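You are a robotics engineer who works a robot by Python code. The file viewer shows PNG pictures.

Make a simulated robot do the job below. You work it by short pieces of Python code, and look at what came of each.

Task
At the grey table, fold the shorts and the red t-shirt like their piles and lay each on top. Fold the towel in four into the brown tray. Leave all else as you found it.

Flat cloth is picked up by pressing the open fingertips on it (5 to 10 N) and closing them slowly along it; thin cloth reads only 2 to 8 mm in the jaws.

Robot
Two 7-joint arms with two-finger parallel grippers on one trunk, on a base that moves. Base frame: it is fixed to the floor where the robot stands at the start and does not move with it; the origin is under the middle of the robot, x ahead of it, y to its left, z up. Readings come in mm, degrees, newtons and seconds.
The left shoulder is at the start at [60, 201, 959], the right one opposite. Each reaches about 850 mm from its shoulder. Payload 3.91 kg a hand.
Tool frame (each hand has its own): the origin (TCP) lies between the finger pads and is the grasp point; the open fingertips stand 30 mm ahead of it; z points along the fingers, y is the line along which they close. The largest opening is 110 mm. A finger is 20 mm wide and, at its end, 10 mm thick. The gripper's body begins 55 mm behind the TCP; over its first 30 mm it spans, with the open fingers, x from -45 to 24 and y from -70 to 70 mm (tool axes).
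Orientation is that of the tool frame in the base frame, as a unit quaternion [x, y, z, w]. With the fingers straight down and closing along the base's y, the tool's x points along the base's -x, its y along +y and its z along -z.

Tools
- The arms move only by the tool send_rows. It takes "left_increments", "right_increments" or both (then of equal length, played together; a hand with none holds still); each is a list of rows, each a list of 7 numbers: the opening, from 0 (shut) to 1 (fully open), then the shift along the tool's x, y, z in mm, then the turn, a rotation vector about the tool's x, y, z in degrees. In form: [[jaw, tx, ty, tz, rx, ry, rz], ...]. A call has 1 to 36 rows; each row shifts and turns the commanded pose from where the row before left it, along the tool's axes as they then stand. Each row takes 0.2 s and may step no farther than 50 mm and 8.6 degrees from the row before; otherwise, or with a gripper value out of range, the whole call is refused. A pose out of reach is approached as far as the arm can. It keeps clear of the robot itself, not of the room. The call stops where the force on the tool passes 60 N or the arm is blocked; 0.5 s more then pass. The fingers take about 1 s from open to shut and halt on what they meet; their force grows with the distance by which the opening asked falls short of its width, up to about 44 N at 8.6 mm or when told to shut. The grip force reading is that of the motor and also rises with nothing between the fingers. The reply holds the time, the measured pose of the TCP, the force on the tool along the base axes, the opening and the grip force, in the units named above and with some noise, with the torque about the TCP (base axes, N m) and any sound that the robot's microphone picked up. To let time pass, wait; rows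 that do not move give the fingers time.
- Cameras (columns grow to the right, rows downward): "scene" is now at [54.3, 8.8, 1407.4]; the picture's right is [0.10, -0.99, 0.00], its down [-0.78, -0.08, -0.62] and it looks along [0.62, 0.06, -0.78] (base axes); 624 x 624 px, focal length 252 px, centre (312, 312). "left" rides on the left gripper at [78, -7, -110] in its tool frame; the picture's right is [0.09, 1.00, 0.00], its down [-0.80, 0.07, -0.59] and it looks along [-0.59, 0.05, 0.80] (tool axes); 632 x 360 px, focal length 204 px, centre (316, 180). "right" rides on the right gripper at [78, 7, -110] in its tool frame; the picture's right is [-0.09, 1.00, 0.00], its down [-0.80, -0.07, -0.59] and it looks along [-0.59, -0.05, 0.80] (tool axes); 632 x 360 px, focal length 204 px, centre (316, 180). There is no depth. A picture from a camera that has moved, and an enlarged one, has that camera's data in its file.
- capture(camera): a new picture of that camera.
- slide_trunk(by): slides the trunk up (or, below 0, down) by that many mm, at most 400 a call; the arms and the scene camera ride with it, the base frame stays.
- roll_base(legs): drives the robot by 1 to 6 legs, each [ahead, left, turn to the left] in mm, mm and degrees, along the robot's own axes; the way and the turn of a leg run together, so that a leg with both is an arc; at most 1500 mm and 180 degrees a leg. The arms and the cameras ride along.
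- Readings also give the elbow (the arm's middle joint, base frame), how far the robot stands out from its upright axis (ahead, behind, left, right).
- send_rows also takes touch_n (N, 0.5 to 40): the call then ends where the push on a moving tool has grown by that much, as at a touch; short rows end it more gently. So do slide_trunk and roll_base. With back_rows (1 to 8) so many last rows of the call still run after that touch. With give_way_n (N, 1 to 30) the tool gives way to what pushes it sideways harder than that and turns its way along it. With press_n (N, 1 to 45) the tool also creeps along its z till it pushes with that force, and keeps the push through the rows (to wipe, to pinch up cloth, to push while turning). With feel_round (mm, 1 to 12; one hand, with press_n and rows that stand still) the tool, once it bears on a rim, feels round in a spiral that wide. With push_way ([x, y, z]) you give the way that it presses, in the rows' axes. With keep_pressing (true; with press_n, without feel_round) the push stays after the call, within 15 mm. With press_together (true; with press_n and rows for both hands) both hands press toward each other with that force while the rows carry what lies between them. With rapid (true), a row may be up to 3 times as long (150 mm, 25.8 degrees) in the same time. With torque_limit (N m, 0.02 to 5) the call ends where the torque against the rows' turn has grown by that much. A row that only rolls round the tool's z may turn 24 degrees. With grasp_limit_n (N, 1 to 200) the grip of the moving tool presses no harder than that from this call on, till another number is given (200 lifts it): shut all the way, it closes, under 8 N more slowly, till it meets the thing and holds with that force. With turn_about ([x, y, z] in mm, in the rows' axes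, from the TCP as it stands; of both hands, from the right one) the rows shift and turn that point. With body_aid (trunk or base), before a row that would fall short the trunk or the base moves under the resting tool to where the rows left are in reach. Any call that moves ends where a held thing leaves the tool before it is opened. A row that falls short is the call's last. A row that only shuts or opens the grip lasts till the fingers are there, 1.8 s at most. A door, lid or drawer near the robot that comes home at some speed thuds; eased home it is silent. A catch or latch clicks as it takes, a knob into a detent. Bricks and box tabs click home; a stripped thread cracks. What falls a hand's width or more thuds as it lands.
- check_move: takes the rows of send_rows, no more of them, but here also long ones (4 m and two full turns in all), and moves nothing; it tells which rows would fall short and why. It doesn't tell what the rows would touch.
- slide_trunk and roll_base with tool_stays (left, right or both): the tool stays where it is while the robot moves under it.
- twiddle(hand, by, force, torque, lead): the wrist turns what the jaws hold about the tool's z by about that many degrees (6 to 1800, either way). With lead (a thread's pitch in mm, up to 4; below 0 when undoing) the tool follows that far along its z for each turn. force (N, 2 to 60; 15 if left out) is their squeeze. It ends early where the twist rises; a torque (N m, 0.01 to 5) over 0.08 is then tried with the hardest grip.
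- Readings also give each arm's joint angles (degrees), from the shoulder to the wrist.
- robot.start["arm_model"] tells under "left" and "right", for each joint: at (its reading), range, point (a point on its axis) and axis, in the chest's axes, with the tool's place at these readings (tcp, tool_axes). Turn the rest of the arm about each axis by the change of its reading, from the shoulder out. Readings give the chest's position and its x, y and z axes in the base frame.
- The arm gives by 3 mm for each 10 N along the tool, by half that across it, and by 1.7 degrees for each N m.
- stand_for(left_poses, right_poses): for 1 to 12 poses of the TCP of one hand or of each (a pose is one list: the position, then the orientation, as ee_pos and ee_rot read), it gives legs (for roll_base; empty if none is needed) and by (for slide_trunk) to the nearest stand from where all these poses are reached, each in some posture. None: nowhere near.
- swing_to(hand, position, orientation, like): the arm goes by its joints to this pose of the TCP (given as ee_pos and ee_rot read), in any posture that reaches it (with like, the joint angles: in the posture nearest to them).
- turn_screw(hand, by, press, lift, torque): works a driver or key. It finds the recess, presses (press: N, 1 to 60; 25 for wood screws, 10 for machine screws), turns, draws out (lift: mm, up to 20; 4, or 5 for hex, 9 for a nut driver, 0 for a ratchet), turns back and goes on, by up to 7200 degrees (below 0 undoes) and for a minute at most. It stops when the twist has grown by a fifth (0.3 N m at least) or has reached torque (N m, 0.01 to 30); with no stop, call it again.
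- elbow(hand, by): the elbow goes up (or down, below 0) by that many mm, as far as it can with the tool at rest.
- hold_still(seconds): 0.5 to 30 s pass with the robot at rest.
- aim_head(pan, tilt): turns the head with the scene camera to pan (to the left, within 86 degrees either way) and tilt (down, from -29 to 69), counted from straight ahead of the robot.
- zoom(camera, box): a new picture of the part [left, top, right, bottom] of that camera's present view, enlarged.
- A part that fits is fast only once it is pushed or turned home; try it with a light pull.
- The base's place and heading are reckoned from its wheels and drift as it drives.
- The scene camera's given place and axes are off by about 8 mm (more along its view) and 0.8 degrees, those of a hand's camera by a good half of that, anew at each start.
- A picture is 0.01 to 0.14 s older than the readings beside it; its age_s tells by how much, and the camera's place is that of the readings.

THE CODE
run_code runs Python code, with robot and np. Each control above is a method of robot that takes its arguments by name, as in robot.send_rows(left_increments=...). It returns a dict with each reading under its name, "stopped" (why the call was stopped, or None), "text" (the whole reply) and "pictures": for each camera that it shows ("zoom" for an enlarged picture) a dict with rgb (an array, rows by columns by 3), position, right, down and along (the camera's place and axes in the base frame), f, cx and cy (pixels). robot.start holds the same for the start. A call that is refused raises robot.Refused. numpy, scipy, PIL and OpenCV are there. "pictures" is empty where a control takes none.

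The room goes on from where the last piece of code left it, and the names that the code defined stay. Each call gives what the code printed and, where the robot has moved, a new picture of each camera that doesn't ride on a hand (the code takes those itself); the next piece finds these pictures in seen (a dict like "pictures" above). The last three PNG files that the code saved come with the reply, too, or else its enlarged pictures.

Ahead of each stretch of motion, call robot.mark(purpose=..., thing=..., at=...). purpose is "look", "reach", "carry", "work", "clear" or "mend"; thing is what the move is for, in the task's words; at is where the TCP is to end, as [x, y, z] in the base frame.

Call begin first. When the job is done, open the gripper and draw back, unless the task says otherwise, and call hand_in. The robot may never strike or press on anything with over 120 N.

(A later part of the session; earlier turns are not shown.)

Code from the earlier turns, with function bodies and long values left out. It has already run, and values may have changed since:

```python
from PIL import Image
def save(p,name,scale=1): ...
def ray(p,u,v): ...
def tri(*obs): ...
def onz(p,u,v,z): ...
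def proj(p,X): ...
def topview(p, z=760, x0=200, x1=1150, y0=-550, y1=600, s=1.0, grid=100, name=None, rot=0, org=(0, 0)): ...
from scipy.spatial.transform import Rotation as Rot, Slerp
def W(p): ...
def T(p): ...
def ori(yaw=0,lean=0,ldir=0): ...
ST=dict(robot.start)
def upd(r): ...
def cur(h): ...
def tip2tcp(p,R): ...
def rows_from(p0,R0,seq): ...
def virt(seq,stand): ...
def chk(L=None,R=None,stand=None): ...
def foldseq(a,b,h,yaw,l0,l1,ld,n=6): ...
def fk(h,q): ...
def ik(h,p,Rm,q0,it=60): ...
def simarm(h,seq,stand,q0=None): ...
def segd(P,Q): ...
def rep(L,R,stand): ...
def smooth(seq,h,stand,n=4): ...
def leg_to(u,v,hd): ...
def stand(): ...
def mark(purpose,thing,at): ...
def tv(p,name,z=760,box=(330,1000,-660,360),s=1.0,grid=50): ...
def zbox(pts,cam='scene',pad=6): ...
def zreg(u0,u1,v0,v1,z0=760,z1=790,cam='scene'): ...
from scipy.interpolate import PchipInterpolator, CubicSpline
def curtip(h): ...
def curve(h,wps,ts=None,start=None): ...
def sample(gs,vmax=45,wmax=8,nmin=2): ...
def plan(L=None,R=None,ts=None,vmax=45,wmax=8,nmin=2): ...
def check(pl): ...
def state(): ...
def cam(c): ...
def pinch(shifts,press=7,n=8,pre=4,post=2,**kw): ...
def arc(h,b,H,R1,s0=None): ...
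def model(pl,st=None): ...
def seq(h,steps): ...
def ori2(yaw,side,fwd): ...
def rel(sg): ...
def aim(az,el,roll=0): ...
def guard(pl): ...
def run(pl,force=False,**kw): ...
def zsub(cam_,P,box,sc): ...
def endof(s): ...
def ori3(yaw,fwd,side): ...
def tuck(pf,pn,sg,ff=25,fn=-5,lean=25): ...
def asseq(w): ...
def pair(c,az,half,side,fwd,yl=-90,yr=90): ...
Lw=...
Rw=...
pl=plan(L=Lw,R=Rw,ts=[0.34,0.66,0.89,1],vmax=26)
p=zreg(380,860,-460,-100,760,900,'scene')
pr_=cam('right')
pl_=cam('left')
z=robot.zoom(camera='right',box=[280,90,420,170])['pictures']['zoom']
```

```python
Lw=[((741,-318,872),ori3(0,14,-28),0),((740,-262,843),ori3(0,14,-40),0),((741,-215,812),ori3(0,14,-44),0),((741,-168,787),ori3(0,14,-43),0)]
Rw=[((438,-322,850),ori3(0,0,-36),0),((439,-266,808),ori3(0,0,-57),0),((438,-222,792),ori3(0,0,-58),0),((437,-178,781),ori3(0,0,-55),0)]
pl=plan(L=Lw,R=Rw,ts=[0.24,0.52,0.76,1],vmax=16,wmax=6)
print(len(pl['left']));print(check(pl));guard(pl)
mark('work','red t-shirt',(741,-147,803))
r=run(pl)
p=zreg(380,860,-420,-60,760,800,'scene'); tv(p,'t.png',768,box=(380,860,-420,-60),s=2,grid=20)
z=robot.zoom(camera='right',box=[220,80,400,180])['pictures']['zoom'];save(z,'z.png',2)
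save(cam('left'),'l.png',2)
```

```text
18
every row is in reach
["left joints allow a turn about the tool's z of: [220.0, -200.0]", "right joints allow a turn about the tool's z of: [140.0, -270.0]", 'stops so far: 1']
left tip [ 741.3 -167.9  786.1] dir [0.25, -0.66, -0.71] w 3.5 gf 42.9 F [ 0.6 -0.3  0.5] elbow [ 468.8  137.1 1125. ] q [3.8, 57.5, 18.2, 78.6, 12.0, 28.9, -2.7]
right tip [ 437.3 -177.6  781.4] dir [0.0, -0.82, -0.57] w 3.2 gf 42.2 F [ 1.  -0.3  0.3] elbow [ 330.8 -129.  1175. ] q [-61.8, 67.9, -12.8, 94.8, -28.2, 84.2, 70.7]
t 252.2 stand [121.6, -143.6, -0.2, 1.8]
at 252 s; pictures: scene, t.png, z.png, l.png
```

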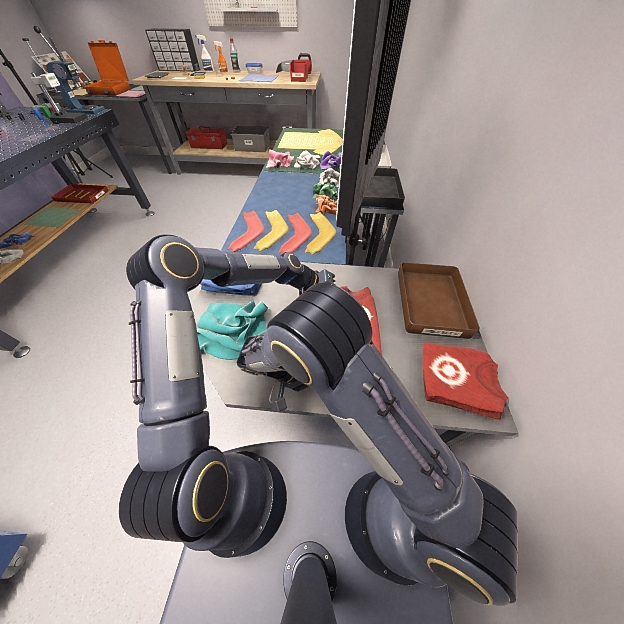

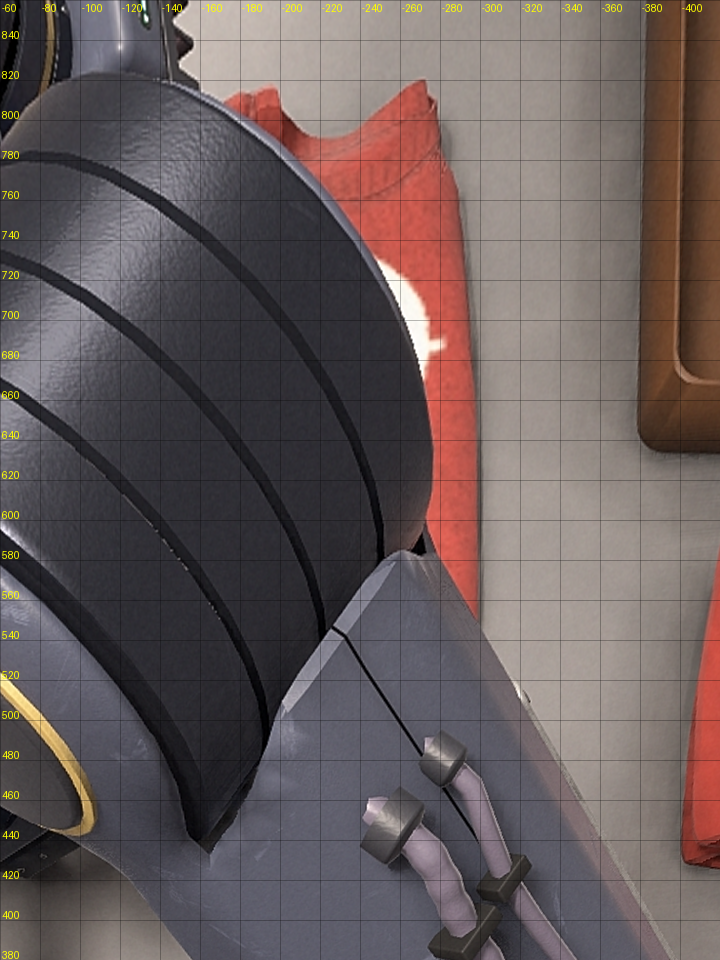

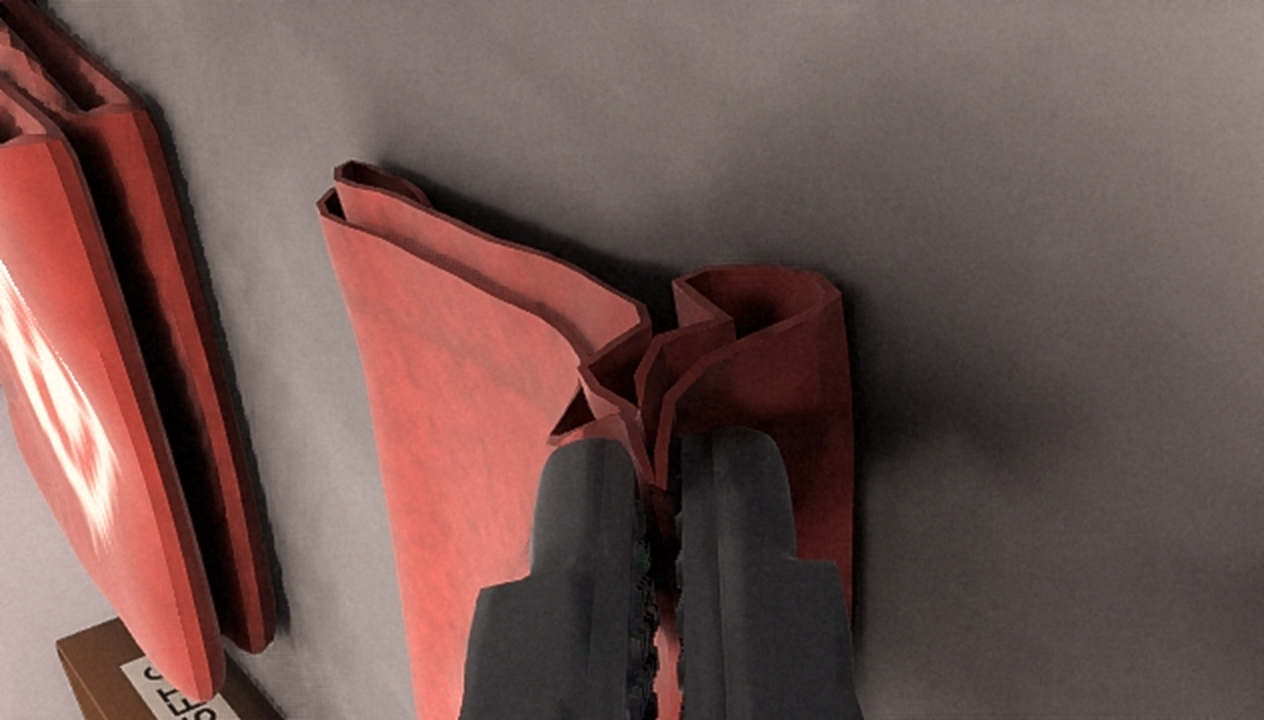

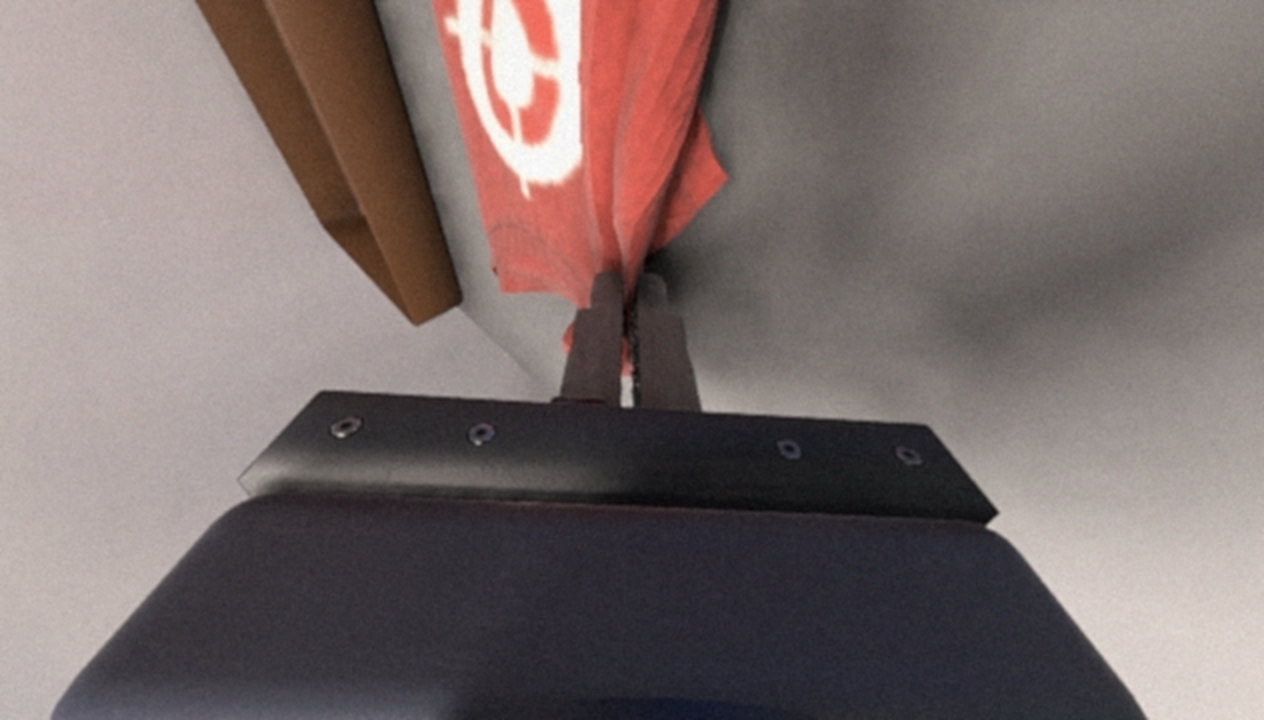

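```python
pl_=cam('left')
print('sleeve tip',T(onz(pl_,728/2,180/2,762)).round(0))
for nm,(a,b,zz) in dict(fold_top=(320,207,770),fold_low=(340,168,765),foot_out=(840,290,763),foot_in=(678,280,763),foot_mid=(760,266,762)).items(): print(nm,T(onz(z,a/2,b/2,zz)).round(0))
```

```text
sleeve tip [ 692. -155.  762.]
fold_top [ 428. -295.  770.]
fold_low [ 423. -296.  765.]
foot_out [ 412. -170.  763.]
foot_in [ 419. -200.  763.]
foot_mid [ 414. -185.  762.]
at 252 s; pictures: none, as the robot has not moved
```

```python
Lw=[((741,-130,783),ori3(0,14,-43),0)]
Rw=[((437,-136,777),ori3(0,0,-54),0)]
pl=plan(L=Lw,R=Rw,vmax=10,wmax=6)
r=run(pl)
p=zreg(380,860,-420,-60,760,800,'scene'); tv(p,'t.png',768,box=(380,860,-420,-60),s=2,grid=20)
z=robot.zoom(camera='right',box=[220,80,400,180])['pictures']['zoom'];save(z,'z.png',2)
pl_=cam('left');save(pl_,'l.png',2)
```

```text
["left joints allow a turn about the tool's z of: [210.0, -210.0]", "right joints allow a turn about the tool's z of: [130.0, -270.0]", 'stops so far: 1']
left tip [ 741.7 -129.6  783.6] dir [0.25, -0.66, -0.71] w 3.5 gf 42.5 F [ 0.6 -0.6  0.2] elbow [ 461.5  162.4 1123. ] q [8.8, 56.0, 19.5, 79.6, 11.9, 31.1, -6.2]
right tip [ 437.2 -135.3  777.2] dir [0.0, -0.81, -0.59] w 3.2 gf 43.1 F [ 0.7 -0.3  0.4] elbow [ 328.4 -113.  1158. ] q [-62.9, 71.7, -11.1, 86.6, -25.8, 88.4, 70.1]
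t 253.9 stand [121.6, -143.6, -0.2, 1.8]
at 255 s; pictures: scene, t.png, z.png, l.png
```

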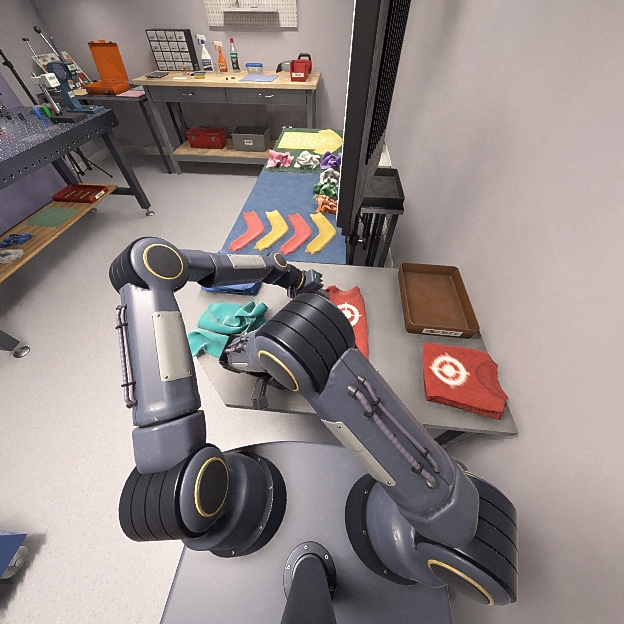

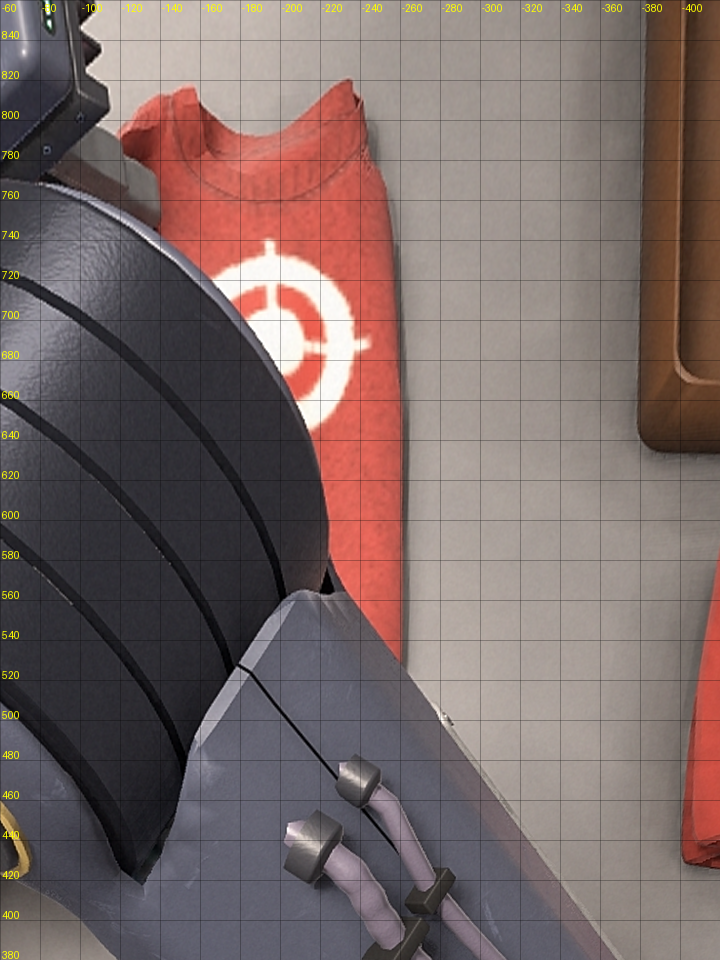

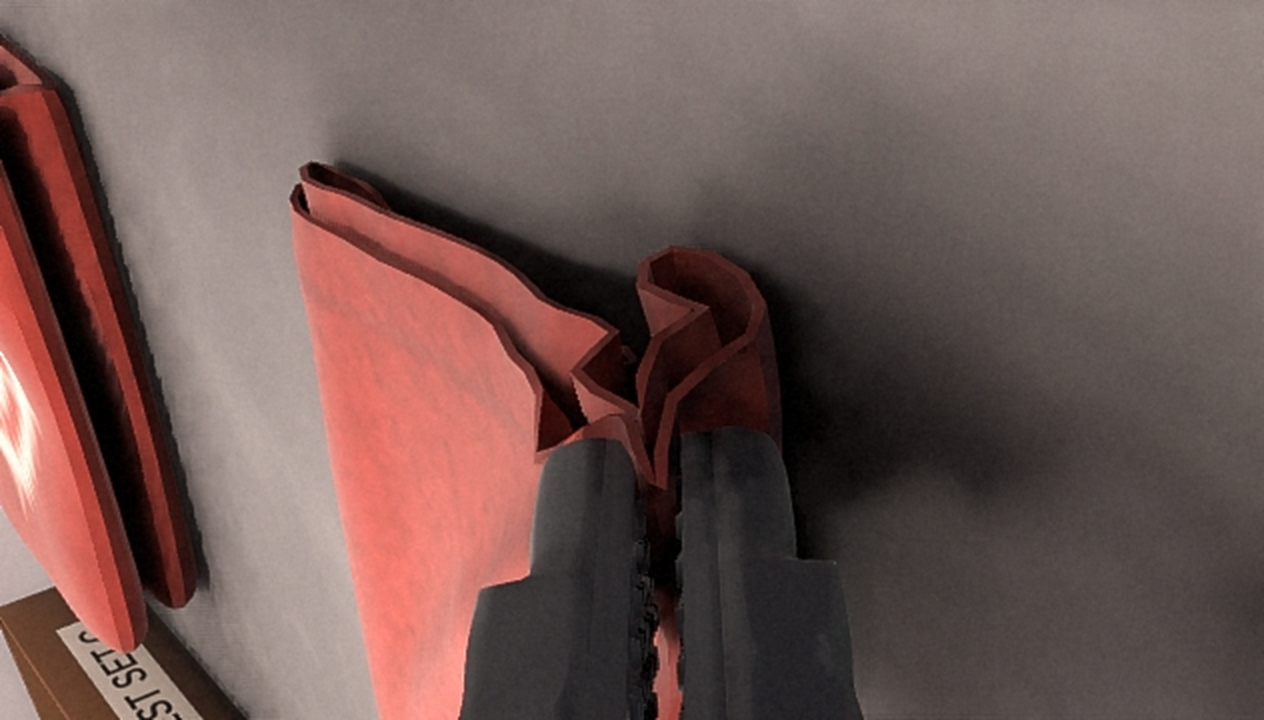

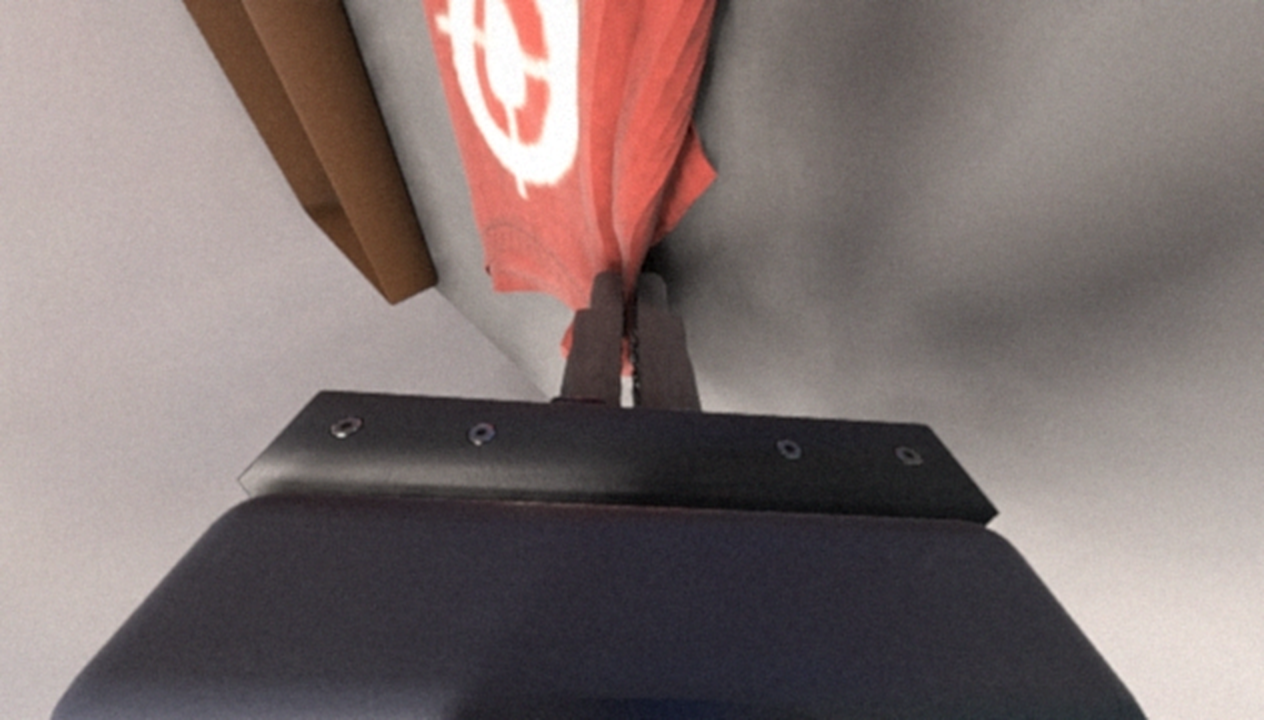

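```python
mark('clear','red t-shirt',(741,-70,840))
sL=[(tip2tcp(np.array(p,float),R),R,w/110) for p,R,w in [((741,-131,785),ori3(0,14,-43),10),((741,-132,786),ori3(0,14,-43),16),((741,-132,786),ori3(0,14,-43),16)]]
sR=[(tip2tcp(np.array(p,float),R),R,w/110) for p,R,w in [((437,-137,781),ori3(0,0,-54),10),((437,-138,783),ori3(0,0,-54),16),((437,-138,783),ori3(0,0,-54),16)]]
Lw=[((741,-108,777),ori3(0,12,-22),30),((741,-85,775),ori3(0,10,-8),40),((735,-66,800),ori3(5,8,-8),44)]
Rw=[((437,-113,778),ori3(0,0,-30),30),((437,-92,773),ori3(0,0,-12),40),((442,-76,800),ori3(5,0,-6),44)]
a=sample([curve('left',Lw,[.4,.72,1],start=(np.array([741,-132,786.]),ori3(0,14,-43),16)),curve('right',Rw,[.4,.72,1],start=(np.array([437,-138,783.]),ori3(0,0,-54),16))],20,8,2)
(pL,RL),(pR,RR)=pair((615,-187,850),0,54,18,0,yl=90)
Lw2=[((690,-80,850),ori2(45,-14,4),55),(pL,RL,60)]
Rw2=[((500,-170,855),ori2(45,8,0),55),(pR,RR,60)]
b=sample([curve('left',Lw2,[.5,1],start=(np.array(Lw[-1][0],float),Lw[-1][1],44)),curve('right',Rw2,[.5,1],start=(np.array(Rw[-1][0],float),Rw[-1][1],44))],40,8,2)
pl={'left':sL+a[0]+b[0],'right':sR+a[1]+b[1]}
print(len(pl['left']),len(a[0]));print(check(pl));guard(pl);model(pl)
```

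```text
24 8
every row is in reach
left ikerr 0 min elbow v 20 min wrist v -60 q end [-35.3  42.  -24.9  89.   18.   53.7  95.5]
right ikerr 0 min elbow v -463 min wrist v -314 q end [  7.   36.2  23.1  92.2 -18.7  55.9 -67.2]
at 255 s; pictures: scene
```

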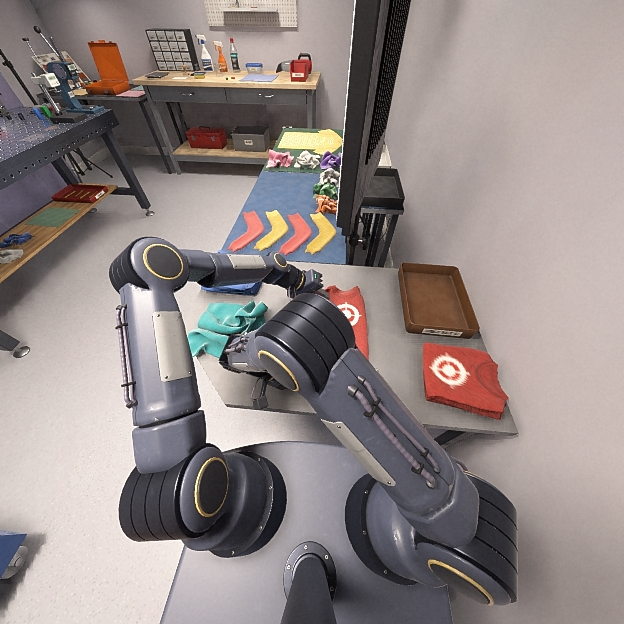

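```python
n1=11
run({h:s[:n1] for h,s in pl.items()},quiet=True)
A1=cam('left');A2=cam('right')
mark('reach','red t-shirt',(615,-187,795))
run({h:s[n1:] for h,s in pl.items()})
p=zreg(380,860,-360,-40,760,800,'scene'); tv(p,'t.png',770,box=(380,860,-360,-40),s=2,grid=20)
Image.fromarray(np.vstack([np.hstack([A1['rgb'],A2['rgb']]),np.hstack([cam('left')['rgb'],cam('right')['rgb']])])).save('h.png')
```

```text
["left joints allow a turn about the tool's z of: [220.0, -150.0]", "right joints allow a turn about the tool's z of: [160.0, -270.0]", 'stops so far: 1']
["left joints allow a turn about the tool's z of: [320.0, -100.0]", "right joints allow a turn about the tool's z of: [300.0, -130.0]", 'stops so far: 1']
left tip [ 614.3 -133.1  850.2] dir [0.0, -0.32, -0.95] w 58.6 gf 0.0 F [ 0.4 -0.3  0.6] elbow [ 363.8   24.5 1245. ] q [-35.6, 40.9, -24.6, 90.5, 17.8, 52.7, 95.5]
right tip [ 614.6 -241.7  850.5] dir [-0.0, 0.31, -0.95] w 60.3 gf 0.1 F [0.4 0.9 0.2] elbow [ 373.4 -460.1 1213. ] q [6.4, 35.0, 22.1, 93.2, -17.7, 55.5, -68.1]
t 261.1 stand [121.6, -143.6, -0.2, 1.8]
at 261 s; pictures: scene, t.png, h.png
```

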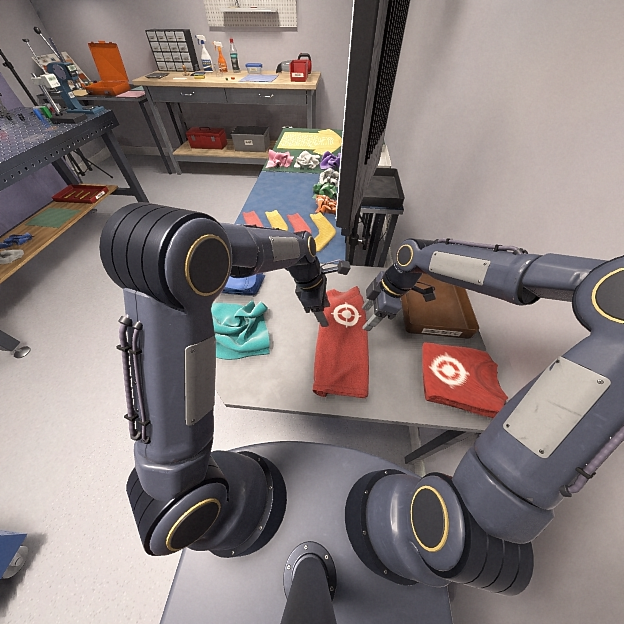

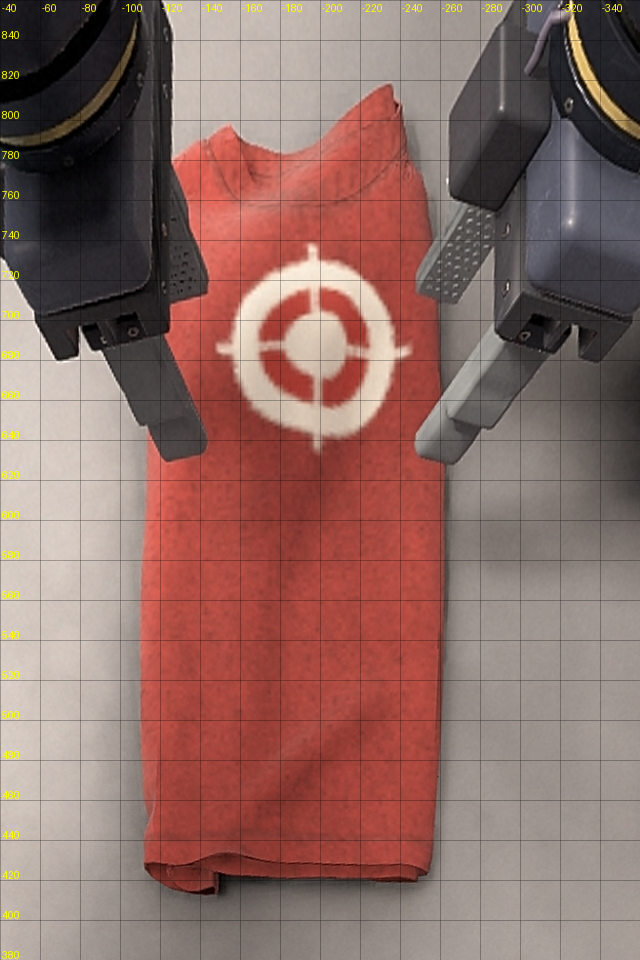

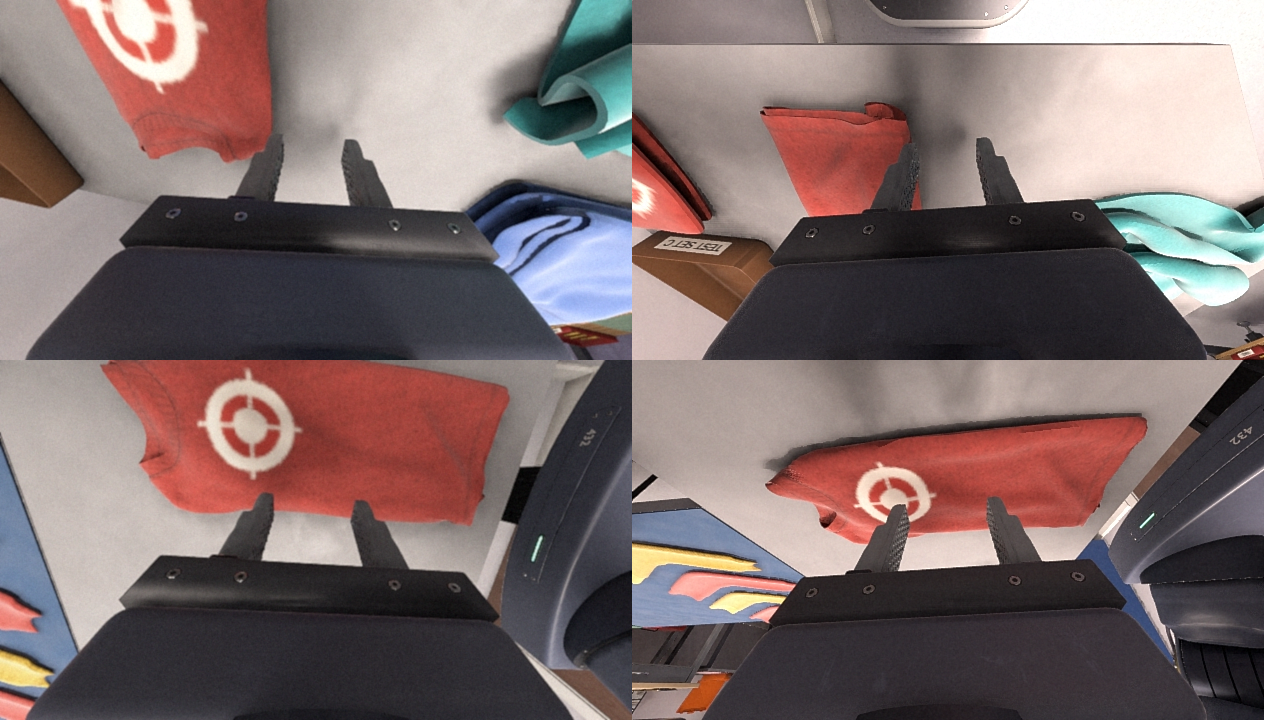

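```python
(pL,RL),(pR,RR)=pair((612,-187,792),0,52,18,0,yl=90)
run(plan(L=[(pL,RL,56)],R=[(pR,RR,56)],vmax=25),quiet=True)
pl=plan(L=[(pL-[0,0,30],RL,56)],R=[(pR-[0,0,30],RR,56)],vmax=5)
r=run(pl,touch_n=4)
```

```text
["left joints allow a turn about the tool's z of: [320.0, -110.0]", "right joints allow a turn about the tool's z of: [300.0, -130.0]", 'stops so far: 1']
STOPPED stopped in row 8 (right hand): the force on the tool changed by as much as was asked; the commanded pose now lies on the row's line, as far along as the tool got
["left joints allow a turn about the tool's z of: [320.0, -110.0]", "right joints allow a turn about the tool's z of: [300.0, -130.0]", 'stops so far: 1', "stopped in row 8 (right hand): the force on the tool changed by as much as was asked; the commanded pose now lies on the row's line, as far along as the tool got"]
left tip [ 612.6 -135.   767.1] dir [0.0, -0.31, -0.95] w 55.4 gf 0.1 F [ 0.4 -0.4  2.1] elbow [ 402.7   11.5 1213. ] q [-30.6, 49.1, -21.2, 93.8, 21.2, 41.4, 90.3]
right tip [ 612.6 -239.5  767.3] dir [-0.0, 0.31, -0.95] w 56.3 gf 0.0 F [0.3 0.7 3.1] elbow [ 410.5 -458.4 1181. ] q [7.5, 43.3, 18.7, 96.8, -21.6, 43.8, -68.1]
t 265.1 stand [121.6, -143.6, -0.2, 1.7]
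at 265 s; pictures: scene
```

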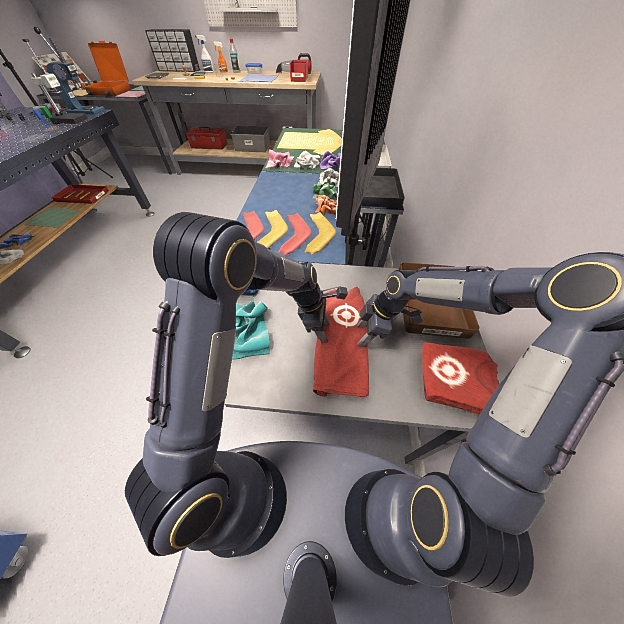

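```python
r=pinch({'left':(0,0,0),'right':(0,0,0)},press=8,n=9)
p=zreg(380,860,-360,-40,760,800,'scene'); tv(p,'t.png',770,box=(380,860,-360,-40),s=2,grid=20)
Image.fromarray(np.vstack([cam('left')['rgb'],cam('right')['rgb']])).resize((948,1080)).save('h.png')
```

```text
["left joints allow a turn about the tool's z of: [320.0, -110.0]", "right joints allow a turn about the tool's z of: [300.0, -130.0]", 'stops so far: 1']
left tip [ 613.1 -135.9  766.2] dir [0.0, -0.31, -0.95] w 4.9 gf 44.2 F [-0.3 -0.1  9.8] elbow [ 404.9   11.7 1212. ] q [-30.3, 49.3, -21.0, 93.5, 21.4, 41.5, 90.1]
right tip [ 612.7 -238.2  766.7] dir [-0.0, 0.31, -0.95] w 7.0 gf 7.0 F [0.6 0.8 6.1] elbow [ 411.8 -457.9 1181. ] q [7.5, 43.5, 18.6, 96.8, -21.5, 43.6, -67.9]
t 278.7 stand [121.6, -143.6, -0.2, 1.8]
at 279 s; pictures: scene, t.png, h.png
```

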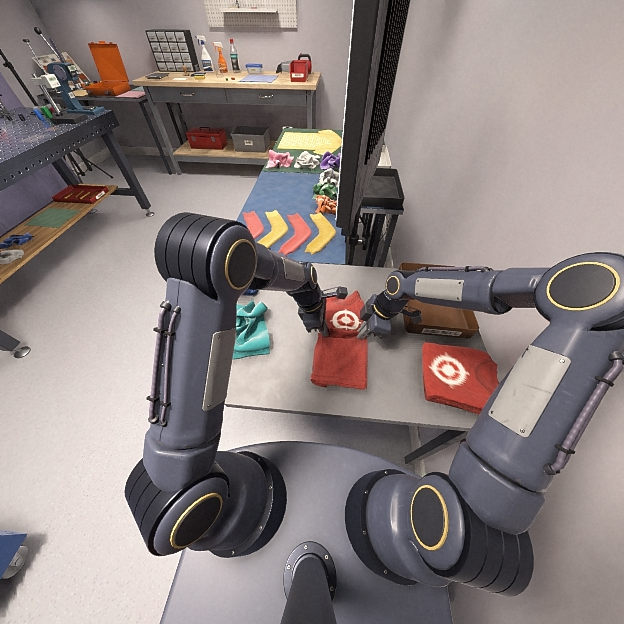

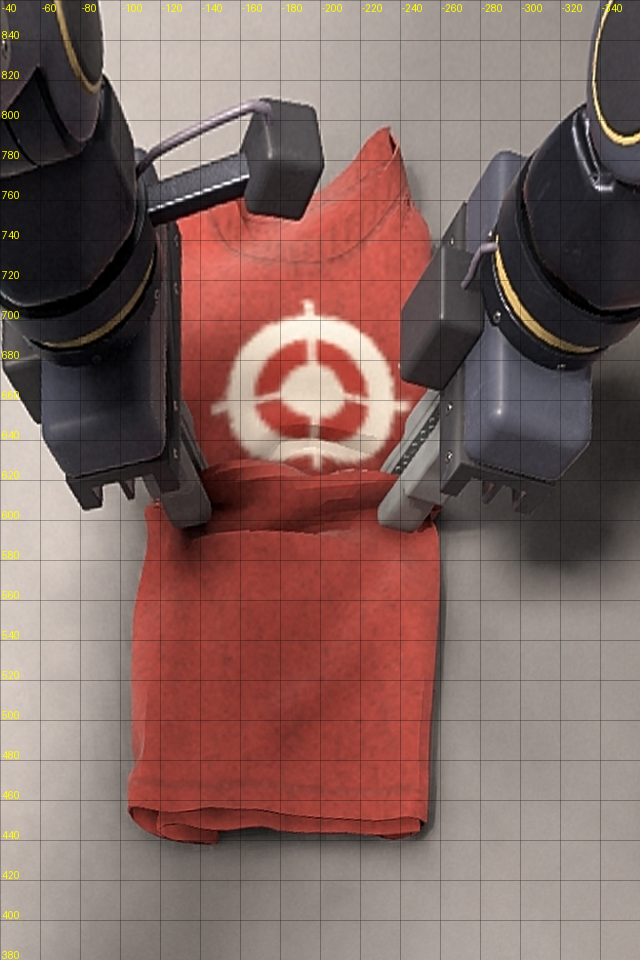

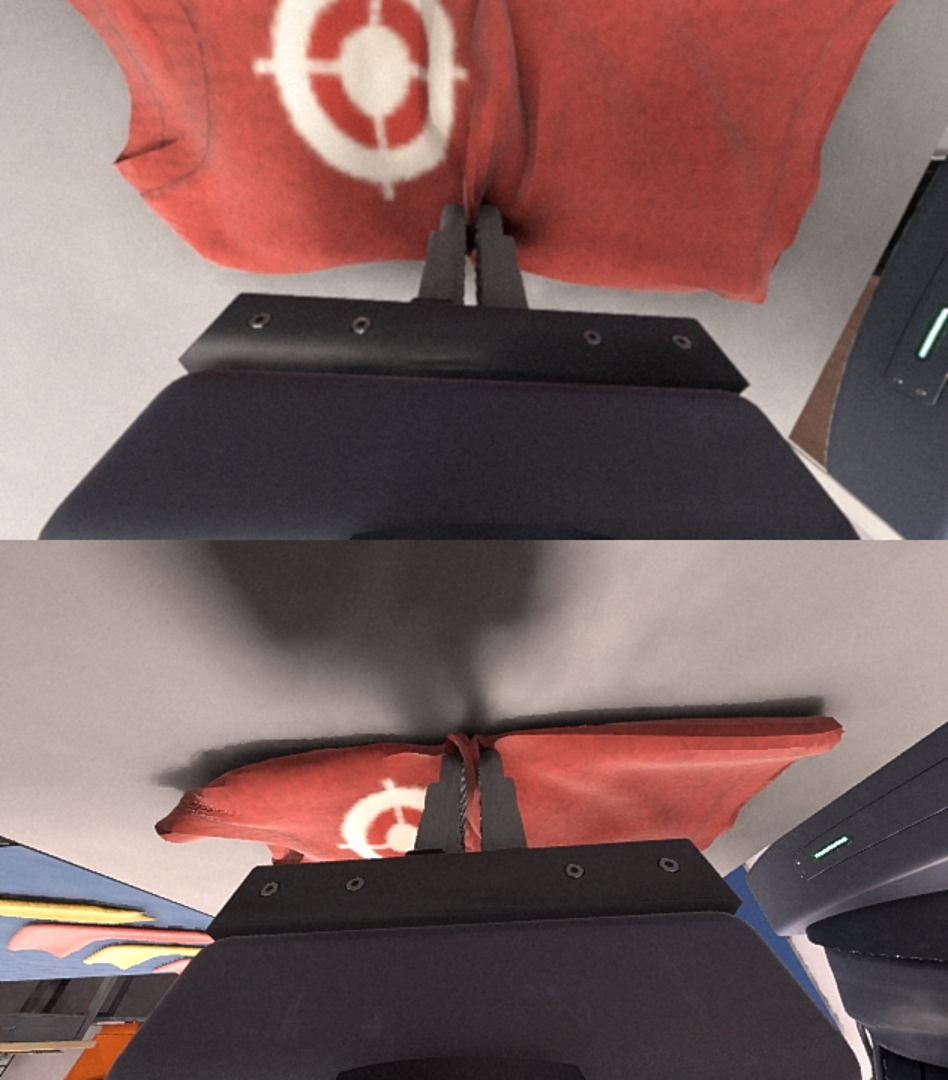

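```python
r=robot.capture(camera='right');print([ (k,r[k]) for k in r if 'open' in k or 'grip' in k])
def pairpath(keys,half=51,side=18,n=None):
    """keys: (t,c,az,fwd)"""
    ts=np.array([k[0] for k in keys],float);f=PchipInterpolator(ts,np.array([list(k[1])+[k[2],k[3]] for k in keys],float))
    def mk(i):
        def g(s):
            x=f(ts[0]+np.clip(s,0,1)*(ts[-1]-ts[0]));p,R=pair(x[:3],x[3],half,side,x[4],yl=90)[i]
            return tip2tcp(p,R),R,0.0
        return g
    return mk(0),mk(1)
for st in [(118,-170,-22,0),(118,-150,-25,0),(110,-150,-30,0),(118,-180,-30,0),(110,-160,-35,0)]:
    # carried pose after the turn
    d=Rot.from_euler('z',st[2],degrees=True).apply([470,-43,0]);c0=np.array([st[0],st[1],1015])+d
    keys=[(0,c0,st[2],0),(.3,(505,-520,1010),-70,25),(.5,(486,-585,978),-96,38),(.72,(494,-510,895),-96,48),(1,(503,-423,816),-96,62)]
    gl,gr=pairpath(keys);L=[gl(s) for s in np.linspace(0,1,14)];R=[gr(s) for s in np.linspace(0,1,14)]
    print(c0.round(0));rep(smooth(L,'left',st),smooth(R,'right',st),st)
```

```text
[]
[ 538. -386. 1015.]
(118, -170, -22, 0) err 0 gap [165, 164, 164, 164, 164, 164, 164, 164, 164, 164, 164, 164, 164, 164, 164, 164, 164] elbow v -560 q4 33 123 q6 97 q7 107
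[ 526. -388. 1015.]
(118, -150, -25, 0) err 0 gap [165, 164, 164, 164, 164, 164, 164, 164, 164, 164, 164, 164, 164, 164, 164, 164, 164] elbow v -546 q4 30 122 q6 94 q7 107
[ 496. -422. 1015.]
(110, -150, -30, 0) err 0 gap [165, 164, 164, 164, 164, 164, 164, 164, 164, 164, 164, 164, 164, 164, 164, 164, 164] elbow v -554 q4 37 117 q6 88 q7 107
[ 504. -452. 1015.]
(118, -180, -30, 0) err 0 gap [165, 164, 164, 164, 164, 164, 164, 164, 164, 164, 164, 164, 164, 164, 164, 164, 164] elbow v -584 q4 50 118 q6 91 q7 107
[ 470. -465. 1015.]
(110, -160, -35, 0) err 0 gap [165, 164, 164, 164, 164, 164, 164, 164, 164, 164, 164, 164, 164, 164, 164, 164, 164] elbow v -568 q4 49 113 q6 85 q7 107
at 279 s; pictures: none, as the robot has not moved
```

```python
def trial(c1,az1,f1,st,fend=62,verbose=False):
    s0=stand()
    k1=[(0,(612,-187,767),0,0),(.45,(608,-190,900),0.1*az1,0),(.75,(0.5*(612+c1[0]),0.5*(-187+c1[1]),990),0.5*az1,.4*f1),(1,c1,az1,f1)]
    gl,gr=pairpath(k1);S=np.linspace(0,1,10)
    a=simarm('left',[gl(s) for s in S],s0);b=simarm('right',[gr(s) for s in S],s0)
    Rd=Rot.from_euler('z',st[2]-s0[2],degrees=True)
    c0=Rd.apply(np.array(c1,float)-[s0[0],s0[1],0])+[st[0],st[1],0];az0=az1+st[2]-s0[2]
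    keys=[(0,c0,az0,f1),(.4,(486,-585,978),-96,38),(.68,(494,-510,895),-96,48),(1,(503,-423,816),-96,fend)]
    gl,gr=pairpath(keys);S=np.linspace(0,1,12)
    a2=simarm('left',[gl(s) for s in S],st,a[-1][0]);b2=simarm('right',[gr(s) for s in S],st,b[-1][0])
    al=a+b+a2+b2
    print(c1,az1,f1,st,'c0',c0.round(0),'err',round(max(x[1] for x in al)),'ev',[round(x[2][1,1]) for x in b[::3]+b2],'q4',round(min(x[0][3] for x in al)),round(max(x[0][3] for x in al)),'q6',round(max(abs(x[0][5]) for x in al)),'q7',round(max(abs(x[0][6]) for x in al)),'gap',round(min(segd(x[2],y[2]) for x,y in zip(a+a2,b+b2))))
    if verbose:
        for x,y in zip(a+a2,b+b2): print(x[0].round(0),y[0].round(0),y[2][1].round(0),x[2][1].round(0))
    return k1,keys
for c1,az1,f1 in [((590,-230,1015),-50,20),((590,-260,1015),-65,28)]:
    for st in [(118,-160,-18,0),(118,-150,-25,0),(110,-150,-30,0)]:
        trial(c1,az1,f1,st)
print([(j['range']) for j in robot.start['arm_model']['left']['joints']] if 'joints' in robot.start['arm_model']['left'] else robot.start['arm_model']['left'].keys())
```

```text
(590, -230, 1015) -50 20 (118, -160, -18, 0) c0 [ 538. -385. 1015.] err 0 ev [-458, -459, -457, -452, -482, -481, -480, -481, -483, -486, -487, -481, -466, -442, -410, -374] q4 12 127 q6 92 q7 95 gap 164
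(590, -230, 1015) -50 20 (118, -150, -25, 0) c0 [ 507. -425. 1015.] err 0 ev [-458, -459, -457, -452, -468, -468, -470, -472, -475, -476, -476, -468, -452, -429, -400, -366] q4 28 122 q6 90 q7 95 gap 164
(590, -230, 1015) -50 20 (110, -150, -30, 0) c0 [ 474. -458. 1015.] err 0 ev [-458, -459, -457, -452, -463, -466, -470, -473, -475, -475, -471, -461, -444, -421, -392, -359] q4 36 117 q6 88 q7 95 gap 164
(590, -260, 1015) -65 28 (118, -160, -18, 0) c0 [ 528. -414. 1015.] err 0 ev [-458, -459, -457, -442, -477, -481, -482, -482, -483, -485, -486, -479, -463, -438, -406, -370] q4 13 127 q6 91 q7 94 gap 164
(590, -260, 1015) -65 28 (118, -150, -25, 0) c0 [ 494. -452. 1015.] err 0 ev [-458, -459, -457, -442, -466, -469, -471, -473, -475, -476, -475, -467, -452, -429, -399, -365] q4 28 122 q6 90 q7 94 gap 164
(590, -260, 1015) -65 28 (110, -150, -30, 0) c0 [ 459. -484. 1015.] err 0 ev [-458, -459, -457, -442, -462, -466, -470, -473, -476, -476, -473, -462, -445, -422, -393, -361] q4 35 117 q6 88 q7 94 gap 164
dict_keys(['at', 'range', 'point', 'axis', 'slides', 'tcp', 'tool_axes'])
at 279 s; pictures: none, as the robot has not moved
```

```python
k1=[(0,(612.7,-187,767),0,0),(.45,(610,-188,905),-2,0),(.72,(602,-203,990),-20,7),(1,(590,-230,1018),-50,20)]
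gl,gr=pairpath(k1,half=51.5)
pl=plan(L=gl,R=gr,vmax=26,wmax=6)
print(len(pl['left']))
mark('carry','red t-shirt',(503,-440,830))
r=run(pl)
p=zreg(480,720,-340,-120,780,1040,'scene'); save(p,'z.png',1.5)
Image.fromarray(np.vstack([cam('left')['rgb'],cam('right')['rgb']])).resize((948,1080)).save('h.png')
```

```text
16
["left joints allow a turn about the tool's z of: [260.0, -130.0]", "right joints allow a turn about the tool's z of: [160.0, -180.0]", 'stops so far: 1']
left tip [ 628.5 -197.8 1015.5] dir [-0.03, -0.45, -0.89] w 4.6 gf 43.2 F [ 0.3 -0.6  0.2] elbow [ 353.4   44.7 1253. ] q [-33.6, 37.1, -11.5, 66.6, 13.9, 75.6, 58.6]
right tip [ 550.1 -261.5 1015.2] dir [0.45, -0.05, -0.89] w 6.7 gf 6.4 F [ 0.8 -0.2  0.1] elbow [ 212.3 -452.  1279. ] q [-14.7, 5.5, 21.6, 107.6, -40.5, 63.2, 5.4]
t 282.3 stand [121.6, -143.6, -0.2, 1.8]
at 283 s; pictures: scene, z.png, h.png
```

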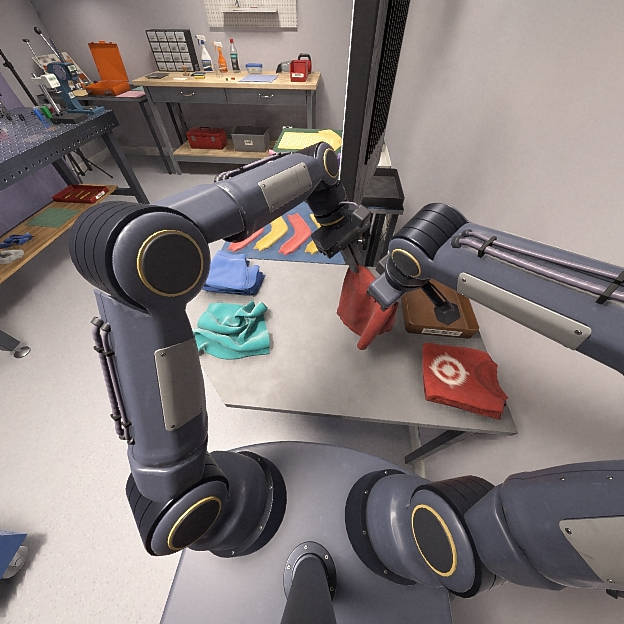

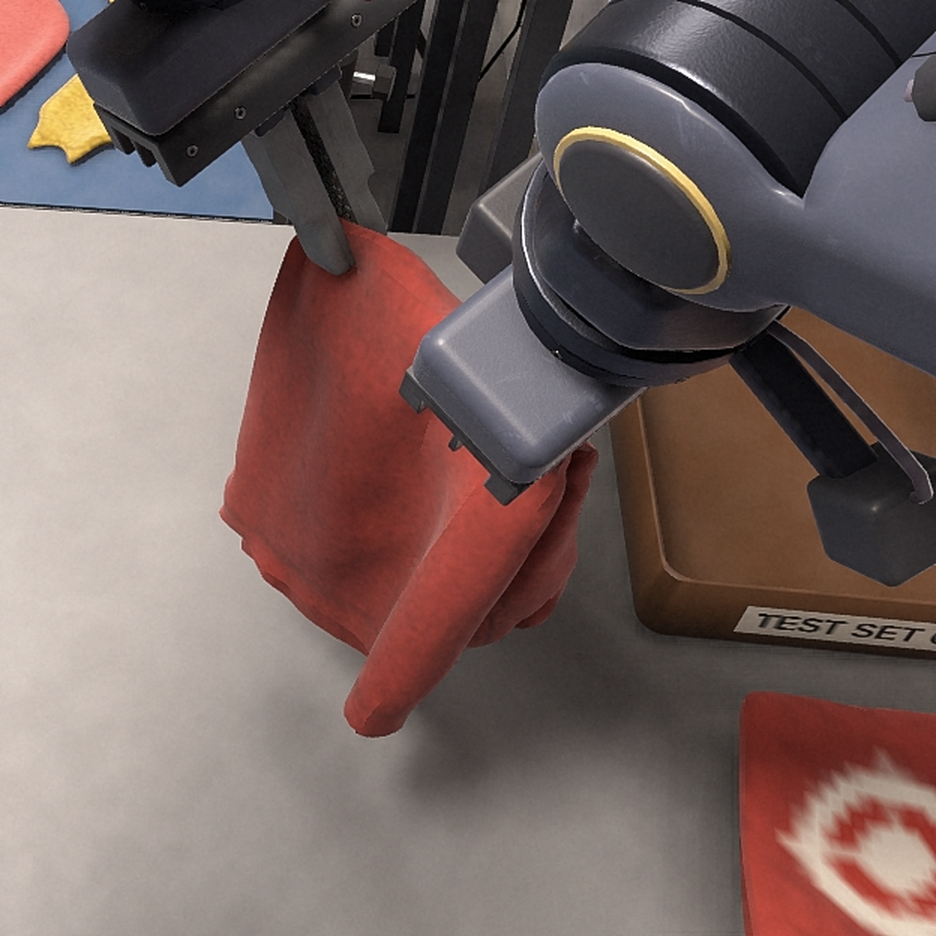

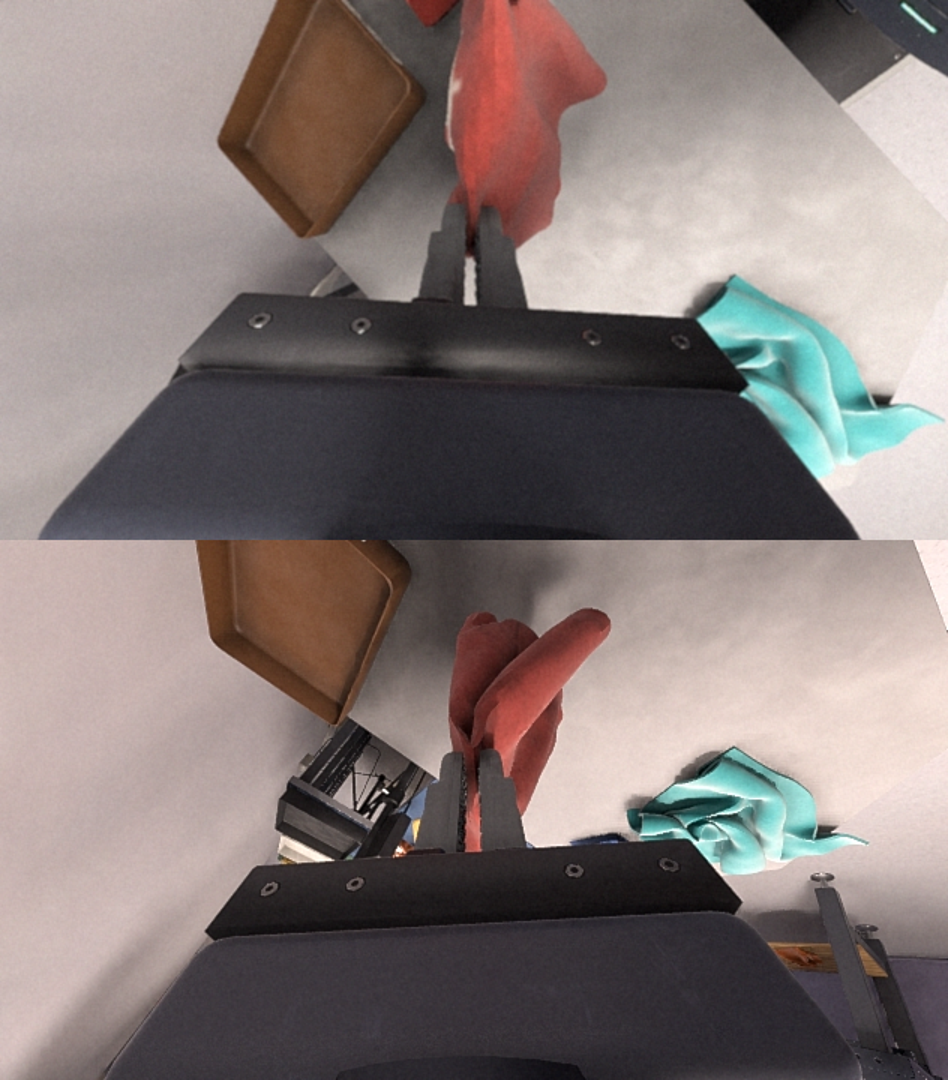

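```python
print({k:ST[k] for k in ST if 'stands' in k})
upd(robot.roll_base(legs=[leg_to(118,-150,-25)]));state()
(tl,Rl),(tr,Rr)=curtip('left'),curtip('right');c0=(tl+tr)/2;d=tl-tr;az0=np.degrees(np.arctan2(d[1],d[0]))-90;print(c0,az0)
keys=[(0,c0,az0,20),(1,(492,-520,1008),-96,46)]
gl,gr=pairpath(keys,half=52.5)
pl=plan(L=gl,R=gr,vmax=26,wmax=6)
r=run(pl)
p=zreg(400,600,-620,-420,790,1030,'scene'); save(p,'z.png',1.5)
HL=cam('left');HR=cam('right')
Image.fromarray(np.vstack([HL['rgb'],HR['rgb']])).resize((948,1080)).save('h.png')
```

```text
{'stands out': [560.0, 290.0, 300.0, 380.0]}
left tip [ 571.  -383.4 1015.3] dir [-0.19, -0.41, -0.89] w 4.6 gf 42.9 F [ 0.1 -0.5  0.2] elbow [ 402.4  -58.1 1253. ] q [-33.6, 37.1, -11.5, 66.6, 13.9, 75.6, 58.7]
right tip [ 475.  -414.2 1015.2] dir [0.4, -0.21, -0.89] w 6.7 gf 6.2 F [ 0.6 -0.4  0.4] elbow [  91.2 -468.1 1279. ] q [-14.7, 5.5, 21.6, 107.6, -40.4, 63.2, 5.1]
t 288.8 stand [119.2, -146.8, -21.3, 1.8]
[ 523.  -398.8 1015.2] -72.19205678701577
["left joints allow a turn about the tool's z of: [220.0, -150.0]", "right joints allow a turn about the tool's z of: [130.0, -210.0]", 'stops so far: 2']
left tip [ 544.6 -526.3 1008.3] dir [-0.38, -0.65, -0.66] w 4.6 gf 43.2 F [ 0.3 -0.4  0.3] elbow [ 457.5 -115.  1192. ] q [-27.1, 53.5, 4.9, 52.5, 25.7, 67.6, 30.4]
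right tip [ 439.5 -514.8 1007.9] dir [0.24, -0.71, -0.66] w 6.4 gf 5.3 F [ 0.6 -0.   0.2] elbow [ 118.5 -466.9 1280. ] q [-18.4, 10.1, 17.9, 115.7, -69.9, 80.3, 37.2]
t 290.7 stand [119.2, -146.8, -21.3, 1.8]
at 293 s; pictures: scene, z.png, h.png
```

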